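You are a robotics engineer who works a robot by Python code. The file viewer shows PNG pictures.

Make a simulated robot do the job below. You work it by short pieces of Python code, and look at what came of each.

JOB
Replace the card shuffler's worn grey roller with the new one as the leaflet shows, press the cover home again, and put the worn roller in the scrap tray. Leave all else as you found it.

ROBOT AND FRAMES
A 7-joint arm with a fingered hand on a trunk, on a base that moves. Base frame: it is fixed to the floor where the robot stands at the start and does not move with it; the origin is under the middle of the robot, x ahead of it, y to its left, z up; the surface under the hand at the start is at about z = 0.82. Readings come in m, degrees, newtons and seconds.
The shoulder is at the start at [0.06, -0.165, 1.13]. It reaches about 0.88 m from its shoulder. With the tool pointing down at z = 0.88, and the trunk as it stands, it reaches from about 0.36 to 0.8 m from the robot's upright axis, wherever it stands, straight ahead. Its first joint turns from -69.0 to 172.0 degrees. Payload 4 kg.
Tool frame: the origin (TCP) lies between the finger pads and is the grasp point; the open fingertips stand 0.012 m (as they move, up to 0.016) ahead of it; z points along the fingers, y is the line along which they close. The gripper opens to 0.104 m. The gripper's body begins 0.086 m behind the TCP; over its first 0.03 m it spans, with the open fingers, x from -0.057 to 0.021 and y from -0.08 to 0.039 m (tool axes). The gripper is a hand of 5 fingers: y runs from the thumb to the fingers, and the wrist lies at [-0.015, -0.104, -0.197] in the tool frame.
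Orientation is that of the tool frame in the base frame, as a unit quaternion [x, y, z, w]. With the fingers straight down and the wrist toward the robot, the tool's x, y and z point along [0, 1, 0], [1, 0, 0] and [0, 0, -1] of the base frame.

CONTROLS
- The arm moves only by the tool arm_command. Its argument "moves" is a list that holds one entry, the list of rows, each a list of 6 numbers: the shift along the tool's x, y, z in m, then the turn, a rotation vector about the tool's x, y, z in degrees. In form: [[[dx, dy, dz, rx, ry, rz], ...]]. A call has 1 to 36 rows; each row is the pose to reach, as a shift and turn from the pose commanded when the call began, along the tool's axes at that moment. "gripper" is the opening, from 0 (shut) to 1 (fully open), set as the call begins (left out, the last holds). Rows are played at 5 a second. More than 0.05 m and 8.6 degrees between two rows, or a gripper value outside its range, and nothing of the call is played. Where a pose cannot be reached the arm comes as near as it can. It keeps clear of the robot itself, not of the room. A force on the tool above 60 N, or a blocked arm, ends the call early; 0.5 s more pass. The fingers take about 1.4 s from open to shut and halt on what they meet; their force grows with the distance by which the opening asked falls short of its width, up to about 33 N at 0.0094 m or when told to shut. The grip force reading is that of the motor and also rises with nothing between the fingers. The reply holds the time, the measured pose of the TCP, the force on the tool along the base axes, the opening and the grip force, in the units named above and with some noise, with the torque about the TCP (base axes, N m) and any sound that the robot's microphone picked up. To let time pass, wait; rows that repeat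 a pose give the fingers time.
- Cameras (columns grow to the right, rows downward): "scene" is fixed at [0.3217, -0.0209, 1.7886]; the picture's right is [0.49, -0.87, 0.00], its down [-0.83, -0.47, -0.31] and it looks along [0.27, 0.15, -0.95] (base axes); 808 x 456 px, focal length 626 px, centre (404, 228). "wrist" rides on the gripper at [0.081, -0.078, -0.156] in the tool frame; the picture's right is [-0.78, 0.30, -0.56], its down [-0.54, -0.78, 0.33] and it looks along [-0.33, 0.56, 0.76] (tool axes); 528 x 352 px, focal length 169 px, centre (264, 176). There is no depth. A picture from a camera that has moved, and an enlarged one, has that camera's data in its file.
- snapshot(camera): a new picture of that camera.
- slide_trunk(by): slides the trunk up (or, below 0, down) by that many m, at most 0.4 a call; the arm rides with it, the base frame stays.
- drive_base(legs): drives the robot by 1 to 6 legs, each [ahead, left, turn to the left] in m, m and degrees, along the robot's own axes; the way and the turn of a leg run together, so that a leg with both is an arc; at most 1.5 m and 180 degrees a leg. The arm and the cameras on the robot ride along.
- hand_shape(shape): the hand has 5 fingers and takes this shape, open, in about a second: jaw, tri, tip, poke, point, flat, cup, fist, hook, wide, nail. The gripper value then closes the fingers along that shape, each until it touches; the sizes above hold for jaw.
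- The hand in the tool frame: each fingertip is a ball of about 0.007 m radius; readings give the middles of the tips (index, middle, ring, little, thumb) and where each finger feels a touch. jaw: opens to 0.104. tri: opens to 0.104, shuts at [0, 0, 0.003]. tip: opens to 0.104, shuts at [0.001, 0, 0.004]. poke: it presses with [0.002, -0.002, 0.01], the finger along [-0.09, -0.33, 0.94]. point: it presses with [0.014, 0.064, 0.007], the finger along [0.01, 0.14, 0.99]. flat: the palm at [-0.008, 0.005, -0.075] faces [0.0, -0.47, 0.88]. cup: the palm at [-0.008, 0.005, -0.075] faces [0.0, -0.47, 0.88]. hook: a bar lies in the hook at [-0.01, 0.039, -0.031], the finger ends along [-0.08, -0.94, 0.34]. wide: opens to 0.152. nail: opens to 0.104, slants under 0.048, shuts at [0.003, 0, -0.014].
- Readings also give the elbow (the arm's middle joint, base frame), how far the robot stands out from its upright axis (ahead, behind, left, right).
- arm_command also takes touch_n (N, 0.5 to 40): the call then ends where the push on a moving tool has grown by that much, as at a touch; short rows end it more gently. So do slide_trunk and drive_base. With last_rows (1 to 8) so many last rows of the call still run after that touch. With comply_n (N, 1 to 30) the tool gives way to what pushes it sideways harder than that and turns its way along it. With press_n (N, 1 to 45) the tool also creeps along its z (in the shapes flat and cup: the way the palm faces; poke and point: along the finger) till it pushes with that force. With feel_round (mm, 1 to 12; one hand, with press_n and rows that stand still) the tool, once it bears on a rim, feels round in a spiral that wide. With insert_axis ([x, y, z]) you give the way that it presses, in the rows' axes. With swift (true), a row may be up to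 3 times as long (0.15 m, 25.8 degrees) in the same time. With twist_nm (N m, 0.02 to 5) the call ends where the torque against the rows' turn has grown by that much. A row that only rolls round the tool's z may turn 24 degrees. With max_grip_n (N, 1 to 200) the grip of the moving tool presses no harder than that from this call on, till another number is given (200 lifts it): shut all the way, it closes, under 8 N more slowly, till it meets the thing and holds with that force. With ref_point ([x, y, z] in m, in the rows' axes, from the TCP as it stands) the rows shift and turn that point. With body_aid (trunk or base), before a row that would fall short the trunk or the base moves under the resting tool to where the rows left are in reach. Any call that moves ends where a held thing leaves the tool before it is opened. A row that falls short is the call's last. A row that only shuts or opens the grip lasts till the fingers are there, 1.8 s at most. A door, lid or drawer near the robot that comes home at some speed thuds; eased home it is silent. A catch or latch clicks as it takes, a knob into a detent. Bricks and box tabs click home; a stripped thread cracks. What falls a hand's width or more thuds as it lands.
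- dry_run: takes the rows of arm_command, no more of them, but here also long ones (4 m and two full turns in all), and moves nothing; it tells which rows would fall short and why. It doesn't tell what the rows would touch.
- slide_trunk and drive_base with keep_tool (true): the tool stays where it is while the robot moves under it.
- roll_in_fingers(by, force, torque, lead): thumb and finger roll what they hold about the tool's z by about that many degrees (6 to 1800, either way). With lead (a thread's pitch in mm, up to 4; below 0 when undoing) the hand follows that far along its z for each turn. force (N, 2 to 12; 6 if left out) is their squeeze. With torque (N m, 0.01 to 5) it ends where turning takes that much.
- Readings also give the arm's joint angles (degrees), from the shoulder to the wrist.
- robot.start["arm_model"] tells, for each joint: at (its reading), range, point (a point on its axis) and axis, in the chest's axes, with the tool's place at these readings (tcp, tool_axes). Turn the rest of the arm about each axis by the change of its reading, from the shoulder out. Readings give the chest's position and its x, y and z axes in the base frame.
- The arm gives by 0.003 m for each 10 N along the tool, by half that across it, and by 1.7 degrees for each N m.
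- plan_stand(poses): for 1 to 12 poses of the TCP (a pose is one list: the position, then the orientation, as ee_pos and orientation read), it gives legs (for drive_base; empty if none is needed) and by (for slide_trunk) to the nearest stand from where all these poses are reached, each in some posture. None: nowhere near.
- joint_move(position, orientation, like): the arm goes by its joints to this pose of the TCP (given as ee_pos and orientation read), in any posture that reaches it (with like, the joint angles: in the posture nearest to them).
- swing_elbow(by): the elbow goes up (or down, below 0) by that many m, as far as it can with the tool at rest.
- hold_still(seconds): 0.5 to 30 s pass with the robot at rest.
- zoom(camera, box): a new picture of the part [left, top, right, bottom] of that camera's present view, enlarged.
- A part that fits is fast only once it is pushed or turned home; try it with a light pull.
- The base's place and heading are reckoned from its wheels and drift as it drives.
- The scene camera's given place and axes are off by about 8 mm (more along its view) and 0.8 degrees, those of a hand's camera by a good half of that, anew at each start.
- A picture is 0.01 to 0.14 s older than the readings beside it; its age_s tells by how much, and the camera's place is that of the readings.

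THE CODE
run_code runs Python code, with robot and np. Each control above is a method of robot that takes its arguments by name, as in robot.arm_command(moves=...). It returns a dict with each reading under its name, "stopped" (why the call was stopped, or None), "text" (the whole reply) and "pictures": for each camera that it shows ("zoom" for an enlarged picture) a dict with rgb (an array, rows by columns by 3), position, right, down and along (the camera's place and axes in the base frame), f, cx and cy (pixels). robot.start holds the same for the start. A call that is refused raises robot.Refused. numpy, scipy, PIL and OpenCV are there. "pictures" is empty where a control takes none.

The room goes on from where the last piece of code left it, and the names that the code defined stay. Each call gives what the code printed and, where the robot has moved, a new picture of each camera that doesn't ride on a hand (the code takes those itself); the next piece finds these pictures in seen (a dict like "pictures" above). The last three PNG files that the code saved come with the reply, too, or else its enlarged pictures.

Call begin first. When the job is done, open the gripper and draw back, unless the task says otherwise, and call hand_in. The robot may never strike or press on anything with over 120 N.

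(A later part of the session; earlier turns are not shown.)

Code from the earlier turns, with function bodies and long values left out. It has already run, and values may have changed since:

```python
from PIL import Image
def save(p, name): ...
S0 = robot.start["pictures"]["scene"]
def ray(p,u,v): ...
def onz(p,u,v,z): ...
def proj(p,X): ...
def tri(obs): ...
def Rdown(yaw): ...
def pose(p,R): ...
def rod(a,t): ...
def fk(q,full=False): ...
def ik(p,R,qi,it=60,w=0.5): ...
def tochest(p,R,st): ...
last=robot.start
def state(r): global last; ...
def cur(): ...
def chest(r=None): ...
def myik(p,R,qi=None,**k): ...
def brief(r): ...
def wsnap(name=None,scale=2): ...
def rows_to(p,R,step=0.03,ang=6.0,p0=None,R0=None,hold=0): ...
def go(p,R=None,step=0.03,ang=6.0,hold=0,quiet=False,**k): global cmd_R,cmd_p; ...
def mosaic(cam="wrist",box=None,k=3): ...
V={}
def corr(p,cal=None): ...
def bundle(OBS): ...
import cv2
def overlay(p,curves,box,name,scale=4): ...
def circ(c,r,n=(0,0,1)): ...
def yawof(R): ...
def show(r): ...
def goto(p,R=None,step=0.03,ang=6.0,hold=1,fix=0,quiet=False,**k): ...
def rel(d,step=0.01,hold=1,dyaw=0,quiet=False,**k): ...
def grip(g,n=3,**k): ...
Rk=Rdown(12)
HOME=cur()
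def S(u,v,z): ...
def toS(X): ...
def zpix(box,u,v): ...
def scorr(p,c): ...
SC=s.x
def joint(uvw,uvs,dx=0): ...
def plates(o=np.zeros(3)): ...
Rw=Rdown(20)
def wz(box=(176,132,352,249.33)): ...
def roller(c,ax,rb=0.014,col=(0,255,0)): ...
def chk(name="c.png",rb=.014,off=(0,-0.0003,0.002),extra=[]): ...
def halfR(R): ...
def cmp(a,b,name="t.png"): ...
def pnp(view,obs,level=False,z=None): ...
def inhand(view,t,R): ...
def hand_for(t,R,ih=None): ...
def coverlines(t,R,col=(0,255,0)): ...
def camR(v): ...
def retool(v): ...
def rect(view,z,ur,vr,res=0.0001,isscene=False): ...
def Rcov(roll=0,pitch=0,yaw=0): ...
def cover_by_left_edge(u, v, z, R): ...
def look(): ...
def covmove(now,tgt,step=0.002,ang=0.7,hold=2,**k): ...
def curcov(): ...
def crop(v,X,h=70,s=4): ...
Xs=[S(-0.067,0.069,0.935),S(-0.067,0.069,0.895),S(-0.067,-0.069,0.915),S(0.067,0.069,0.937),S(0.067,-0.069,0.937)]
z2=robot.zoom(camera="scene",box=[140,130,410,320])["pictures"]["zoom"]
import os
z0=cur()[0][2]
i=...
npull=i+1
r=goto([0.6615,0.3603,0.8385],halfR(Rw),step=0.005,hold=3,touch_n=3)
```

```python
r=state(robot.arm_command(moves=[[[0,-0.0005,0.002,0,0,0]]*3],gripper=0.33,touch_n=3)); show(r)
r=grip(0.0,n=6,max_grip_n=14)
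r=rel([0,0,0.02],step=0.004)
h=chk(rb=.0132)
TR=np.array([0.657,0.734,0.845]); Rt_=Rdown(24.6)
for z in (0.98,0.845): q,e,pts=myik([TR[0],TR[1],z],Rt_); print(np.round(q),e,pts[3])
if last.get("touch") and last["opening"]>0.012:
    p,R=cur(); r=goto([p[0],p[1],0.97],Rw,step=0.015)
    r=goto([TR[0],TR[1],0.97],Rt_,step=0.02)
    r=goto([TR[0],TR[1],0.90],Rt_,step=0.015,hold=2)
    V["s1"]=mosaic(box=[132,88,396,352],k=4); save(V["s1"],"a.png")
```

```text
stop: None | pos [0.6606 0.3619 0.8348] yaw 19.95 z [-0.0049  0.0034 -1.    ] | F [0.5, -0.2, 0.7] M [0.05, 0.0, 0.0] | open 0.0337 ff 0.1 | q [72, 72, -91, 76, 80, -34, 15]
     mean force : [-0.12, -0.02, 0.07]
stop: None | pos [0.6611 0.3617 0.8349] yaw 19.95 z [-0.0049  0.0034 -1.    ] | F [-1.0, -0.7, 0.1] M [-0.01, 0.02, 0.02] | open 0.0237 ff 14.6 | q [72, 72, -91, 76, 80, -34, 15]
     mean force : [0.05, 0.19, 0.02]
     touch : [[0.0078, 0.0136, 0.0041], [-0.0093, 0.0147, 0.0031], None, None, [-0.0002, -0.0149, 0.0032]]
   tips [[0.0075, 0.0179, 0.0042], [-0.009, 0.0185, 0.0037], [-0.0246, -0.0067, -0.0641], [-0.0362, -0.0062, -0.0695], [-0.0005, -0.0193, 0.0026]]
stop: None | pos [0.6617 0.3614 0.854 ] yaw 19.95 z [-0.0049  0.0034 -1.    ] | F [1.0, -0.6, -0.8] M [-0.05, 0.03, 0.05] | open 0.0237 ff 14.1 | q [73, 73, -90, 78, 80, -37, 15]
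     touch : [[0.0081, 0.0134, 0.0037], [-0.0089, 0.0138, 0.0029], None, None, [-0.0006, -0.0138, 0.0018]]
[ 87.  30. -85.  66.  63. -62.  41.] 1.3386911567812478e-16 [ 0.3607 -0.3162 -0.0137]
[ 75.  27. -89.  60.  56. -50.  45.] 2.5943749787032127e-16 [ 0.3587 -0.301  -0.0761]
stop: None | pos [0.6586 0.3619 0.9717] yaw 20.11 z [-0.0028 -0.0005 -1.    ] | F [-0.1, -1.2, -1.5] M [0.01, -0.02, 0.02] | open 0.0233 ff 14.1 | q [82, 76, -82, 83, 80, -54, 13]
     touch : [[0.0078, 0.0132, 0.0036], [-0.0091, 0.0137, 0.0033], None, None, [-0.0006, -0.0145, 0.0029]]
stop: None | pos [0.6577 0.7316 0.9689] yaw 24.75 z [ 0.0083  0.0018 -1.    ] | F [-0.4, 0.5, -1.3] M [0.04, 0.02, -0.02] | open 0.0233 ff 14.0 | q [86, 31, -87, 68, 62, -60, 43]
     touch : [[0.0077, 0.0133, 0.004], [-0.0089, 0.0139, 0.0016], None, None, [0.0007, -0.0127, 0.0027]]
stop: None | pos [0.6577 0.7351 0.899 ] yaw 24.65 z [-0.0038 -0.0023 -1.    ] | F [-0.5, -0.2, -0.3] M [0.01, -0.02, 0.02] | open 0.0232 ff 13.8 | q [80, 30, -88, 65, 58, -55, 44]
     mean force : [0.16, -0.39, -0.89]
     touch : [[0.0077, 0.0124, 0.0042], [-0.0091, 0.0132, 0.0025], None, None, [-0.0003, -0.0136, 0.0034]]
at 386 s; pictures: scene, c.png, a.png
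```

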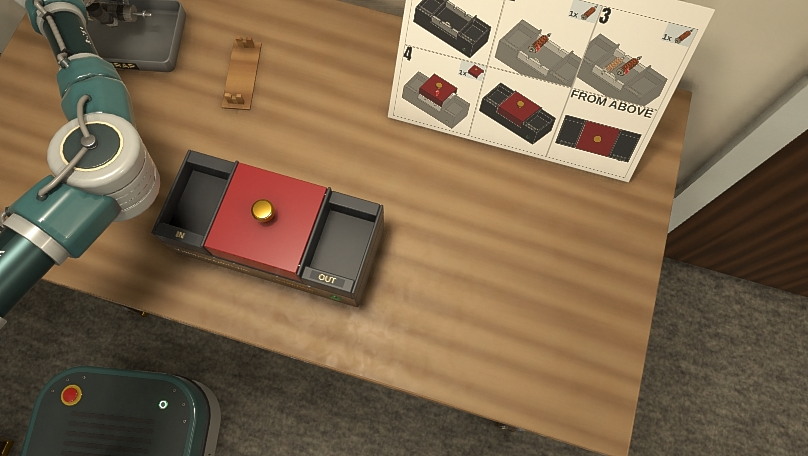

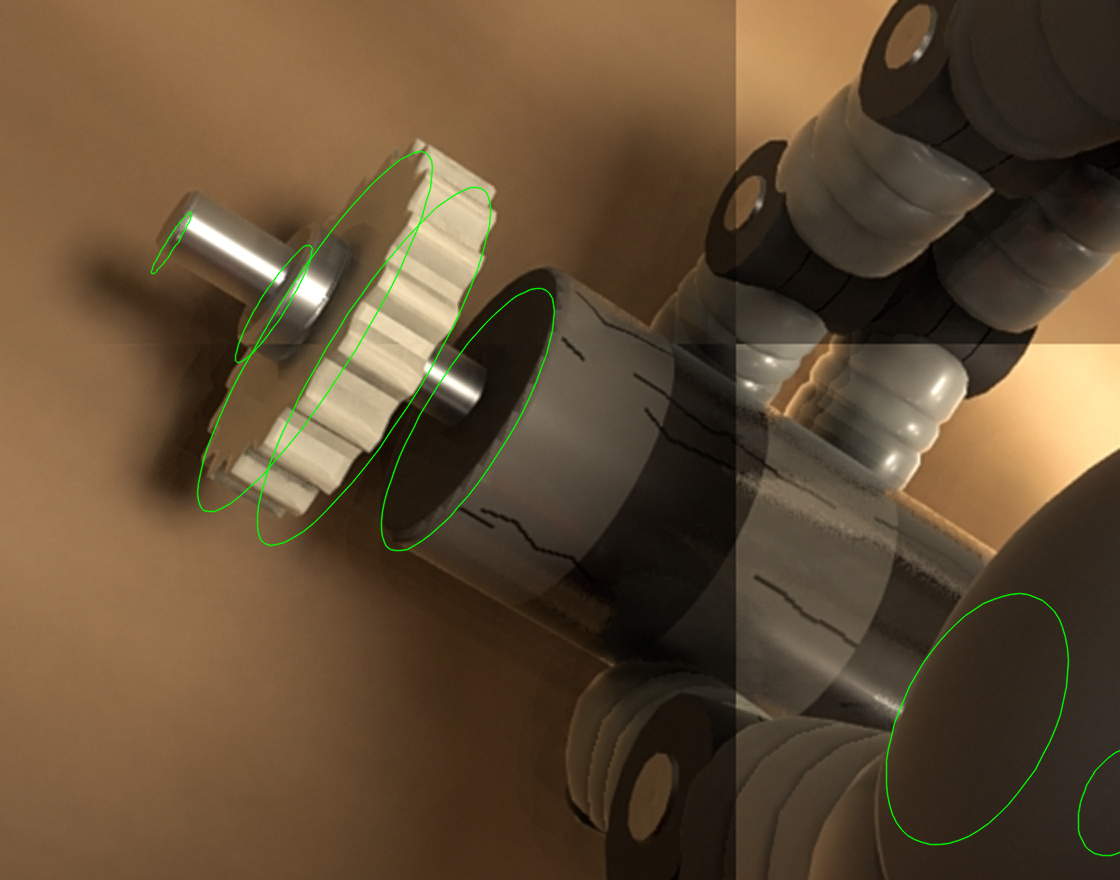

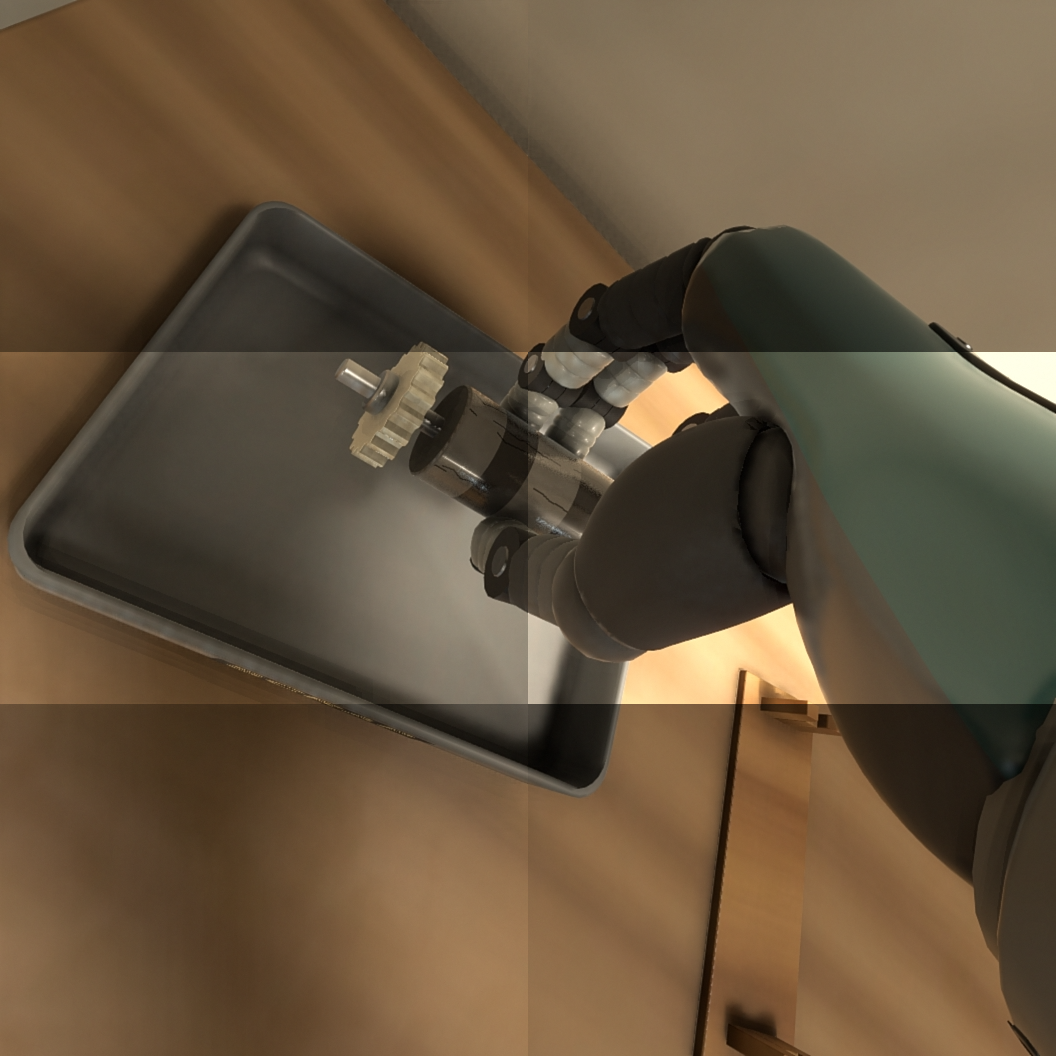

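```python
c=corr(V["s1"]); cs=[onz(c,*uv,0.854) for uv in ((268,196),(2,566),(596,802))]
ctr=(cs[0]+cs[2])/2; print(cs,ctr,c["R"].T@(ctr-c["tcp"]))
assert np.linalg.norm(ctr[:2]-TR[:2])<0.025
r=goto([ctr[0],ctr[1],0.875],Rt_,step=0.008,touch_n=3)
r=goto([ctr[0],ctr[1],0.83],None,step=0.002,touch_n=2)
V["s2"]=mosaic(box=[132,88,396,352],k=4); save(V["s2"],"a.png")
```

```text
[array([0.6729, 0.8544, 0.854 ]), array([0.5593, 0.799 , 0.854 ]), array([0.6365, 0.6331, 0.854 ])] [0.6547 0.7438 0.854 ] [0.0091 0.0011 0.045 ]
stop: None | pos [0.6534 0.7444 0.8766] yaw 24.65 z [-0.0038 -0.0023 -1.    ] | F [0.2, 0.0, -0.1] M [0.0, 0.0, -0.04] | open 0.0236 ff 13.8 | q [79, 28, -90, 63, 57, -53, 46]
     touch : [[0.0091, 0.0136, 0.0036], [-0.0087, 0.0136, 0.003], None, None, [-0.0002, -0.0142, 0.0027]]
stop: stopped in row 21: the force on the tool changed by as much as was asked; the commanded pose now lies on the row's line, as far along as the tool got | pos [0.6556 0.7441 0.8399] yaw 24.65 z [-0.0044  0.0005 -1.    ] | F [0.2, -0.4, -0.4] M [0.03, -0.01, -0.05] | open 0.0236 ff 13.6 | q [75, 26, -90, 59, 55, -49, 46]
     touch : [[0.0085, 0.0127, 0.0033], [-0.0092, 0.0128, 0.0027], None, None, [-0.0004, -0.0145, 0.0022]]
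     stopped in row 21 : the force on the tool changed by as much as was asked; the commanded pose now lies on the row's line, as far along as the tool got
at 392 s; pictures: scene, a.png
```

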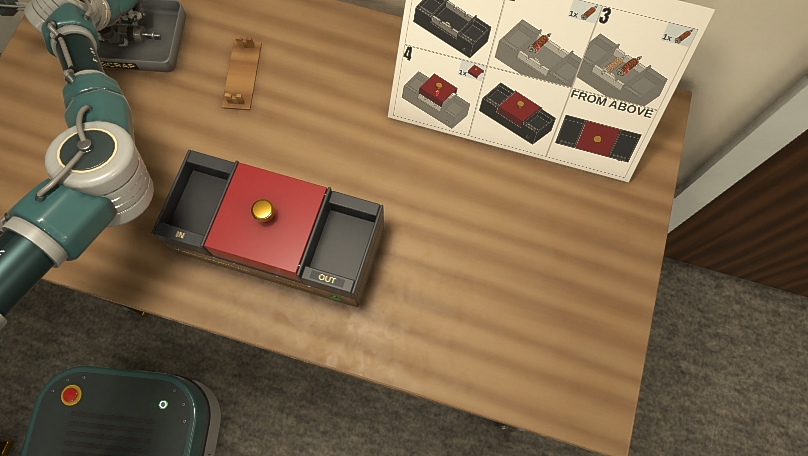

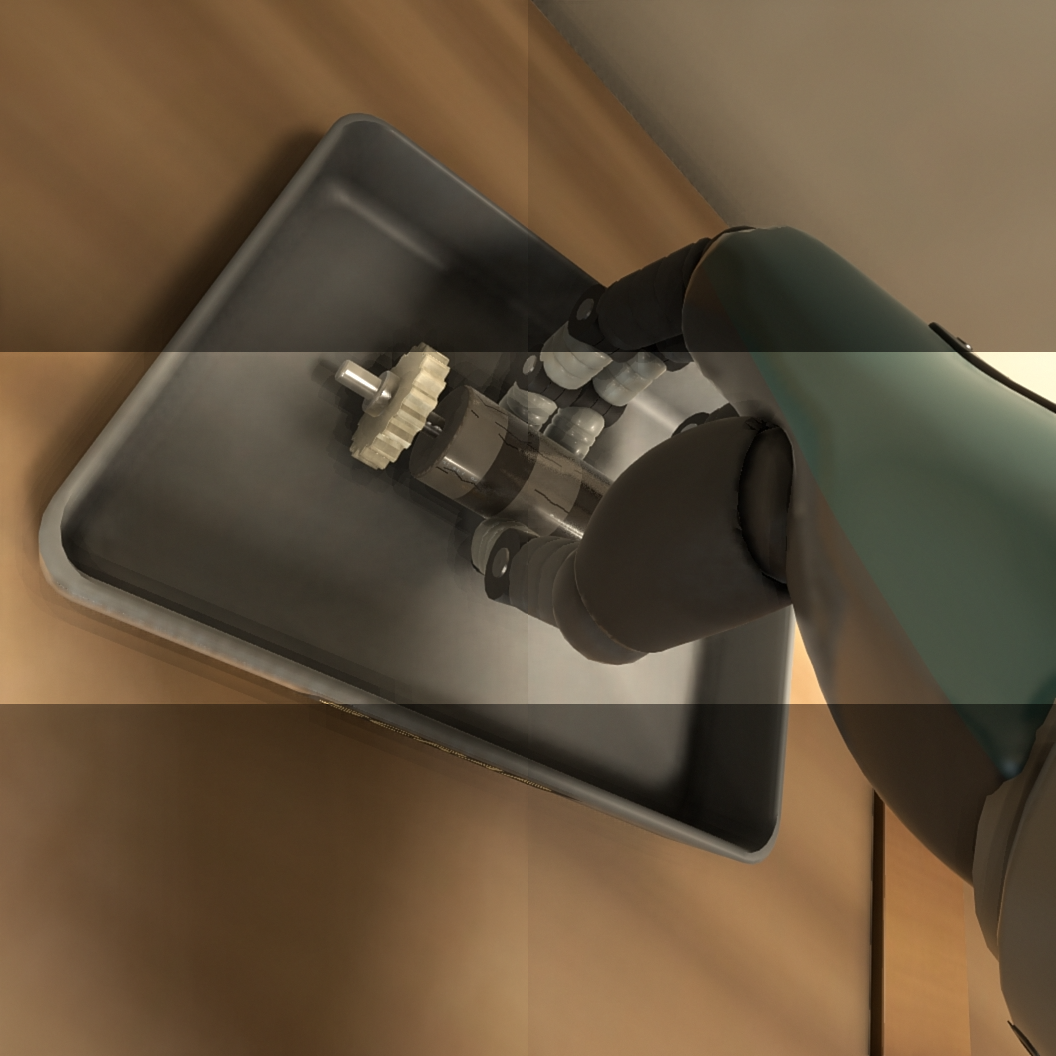

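```python
r=grip(0.28,n=4); r=grip(0.42,n=4)
r=rel([0,0,0.16],step=0.015,touch_n=4)
r=goto([0.42,0.62,1.10],Rdown(20),gripper=1.0,hold=3)
r=state(robot.hold_still(seconds=3)); show(r)
V["end"]=mosaic(box=[0,44,396,308],k=4); save(V["end"],"a.png")
r=goto([0.36,0.66,1.15],Rdown(60),hold=2)
bz=robot.zoom(camera="scene",box=[40,0,420,320])["pictures"]["zoom"]; save(bz,"z.png")
```

```text
stop: None | pos [0.6557 0.744  0.8399] yaw 24.65 z [-0.0038 -0.0023 -1.    ] | F [0.2, 0.3, -0.4] M [0.02, 0.03, -0.01] | open 0.0272 ff 0.1 | q [75, 26, -90, 59, 55, -49, 46]
     mean force : [-0.16, -0.08, 0.28]
   tips [[0.009, 0.0198, 0.0034], [-0.0096, 0.0199, 0.0031], [-0.0247, -0.0042, -0.0654], [-0.0366, -0.0054, -0.0702], [-0.0001, -0.022, 0.0025]]
stop: None | pos [0.6557 0.744  0.8399] yaw 24.65 z [-0.0038 -0.0023 -1.    ] | F [-0.6, 0.2, -0.1] M [0.04, -0.01, 0.01] | open 0.0435 ff 0.1 | q [75, 26, -90, 59, 55, -49, 46]
     mean force : [0.21, 0.0, -0.02]
   tips [[0.0093, 0.0292, 0.0047], [-0.0092, 0.0287, 0.0025], [-0.0244, -0.0069, -0.0549], [-0.0363, -0.0076, -0.0621], [0.0004, -0.0305, 0.0027]]
stop: None | pos [0.6538 0.7436 0.9986] yaw 24.65 z [-0.0038 -0.0023 -1.    ] | F [0.0, -0.4, -0.3] M [0.03, 0.01, -0.01] | open 0.0435 ff 0.0 | q [87, 30, -83, 67, 62, -65, 42]
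stop: None | pos [0.42   0.6197 1.1004] yaw 19.95 z [-0.001   0.0056 -1.    ] | F [0.2, 0.0, 0.6] M [0.0, 0.0, -0.01] | open 0.0962 ff 0.1 | q [99, 57, -78, 128, 70, -92, 73]
     mean force : [-0.55, -0.29, -0.27]
stop: None | pos [0.4202 0.6197 1.1004] yaw 19.95 z [-0.001   0.0056 -1.    ] | F [0.8, 0.3, -0.4] M [0.0, -0.01, 0.02] | open 0.0962 ff 0.0 | q [99, 57, -78, 128, 70, -92, 73]
     mean force : [0.1, -0.07, -0.08]
stop: None | pos [0.3582 0.6617 1.1465] yaw 59.62 z [ 0.0067 -0.006  -1.    ] | F [-0.3, 1.2, -0.3] M [0.0, -0.01, 0.01] | open 0.0962 ff 0.1 | q [101, 55, -70, 126, 89, -80, 39]
     mean force : [0.26, 0.29, 0.15]
at 418 s; pictures: scene, a.png, z.png
```

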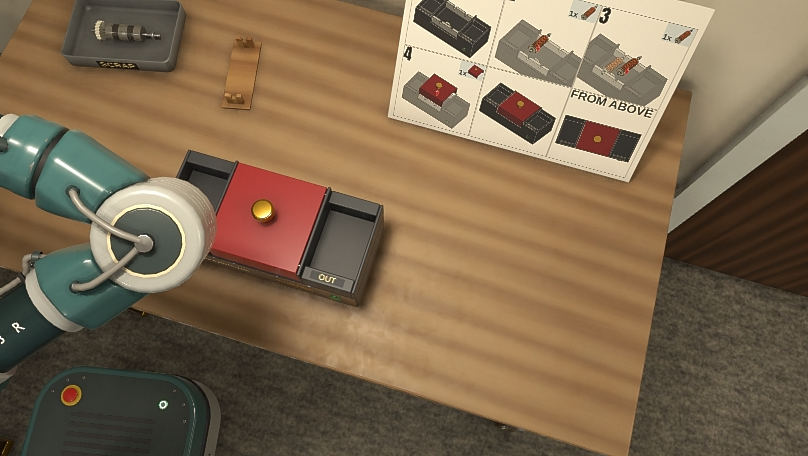

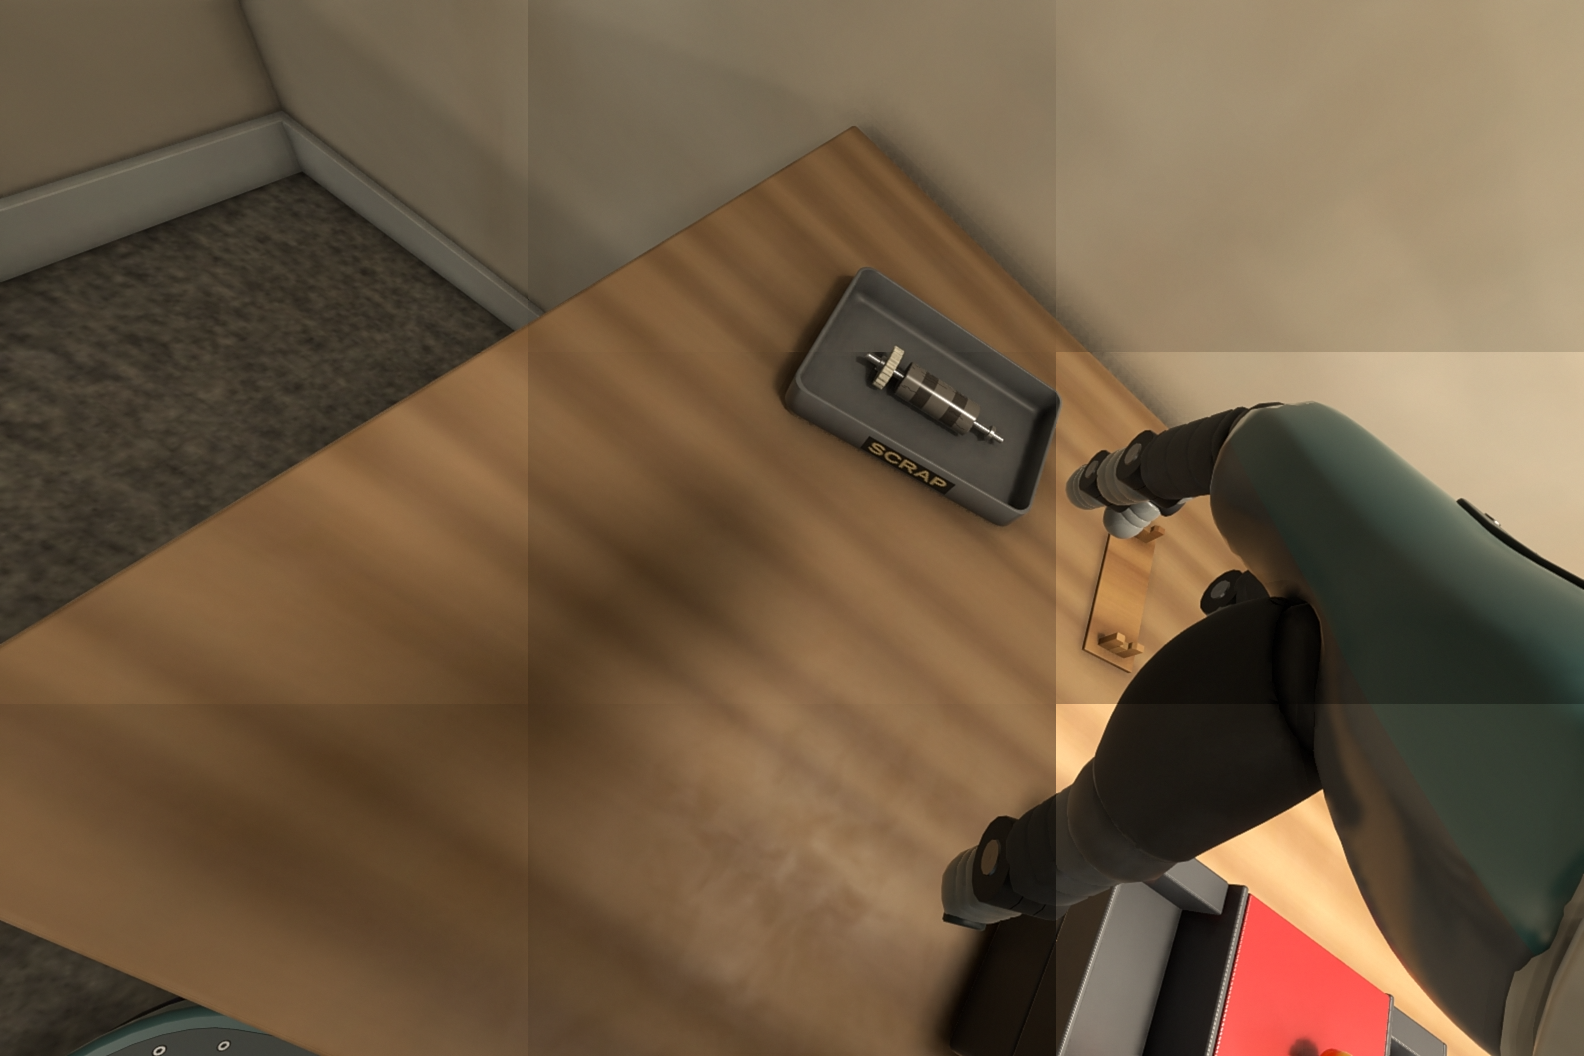

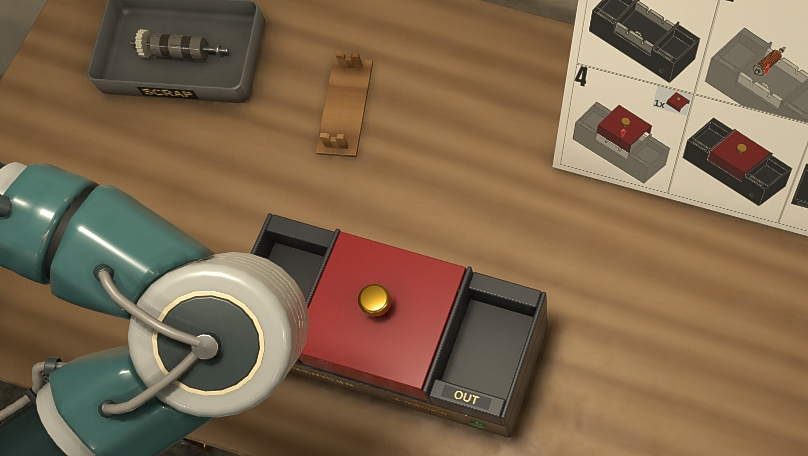

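Request:
hand_in()

```text
Handed in.
```

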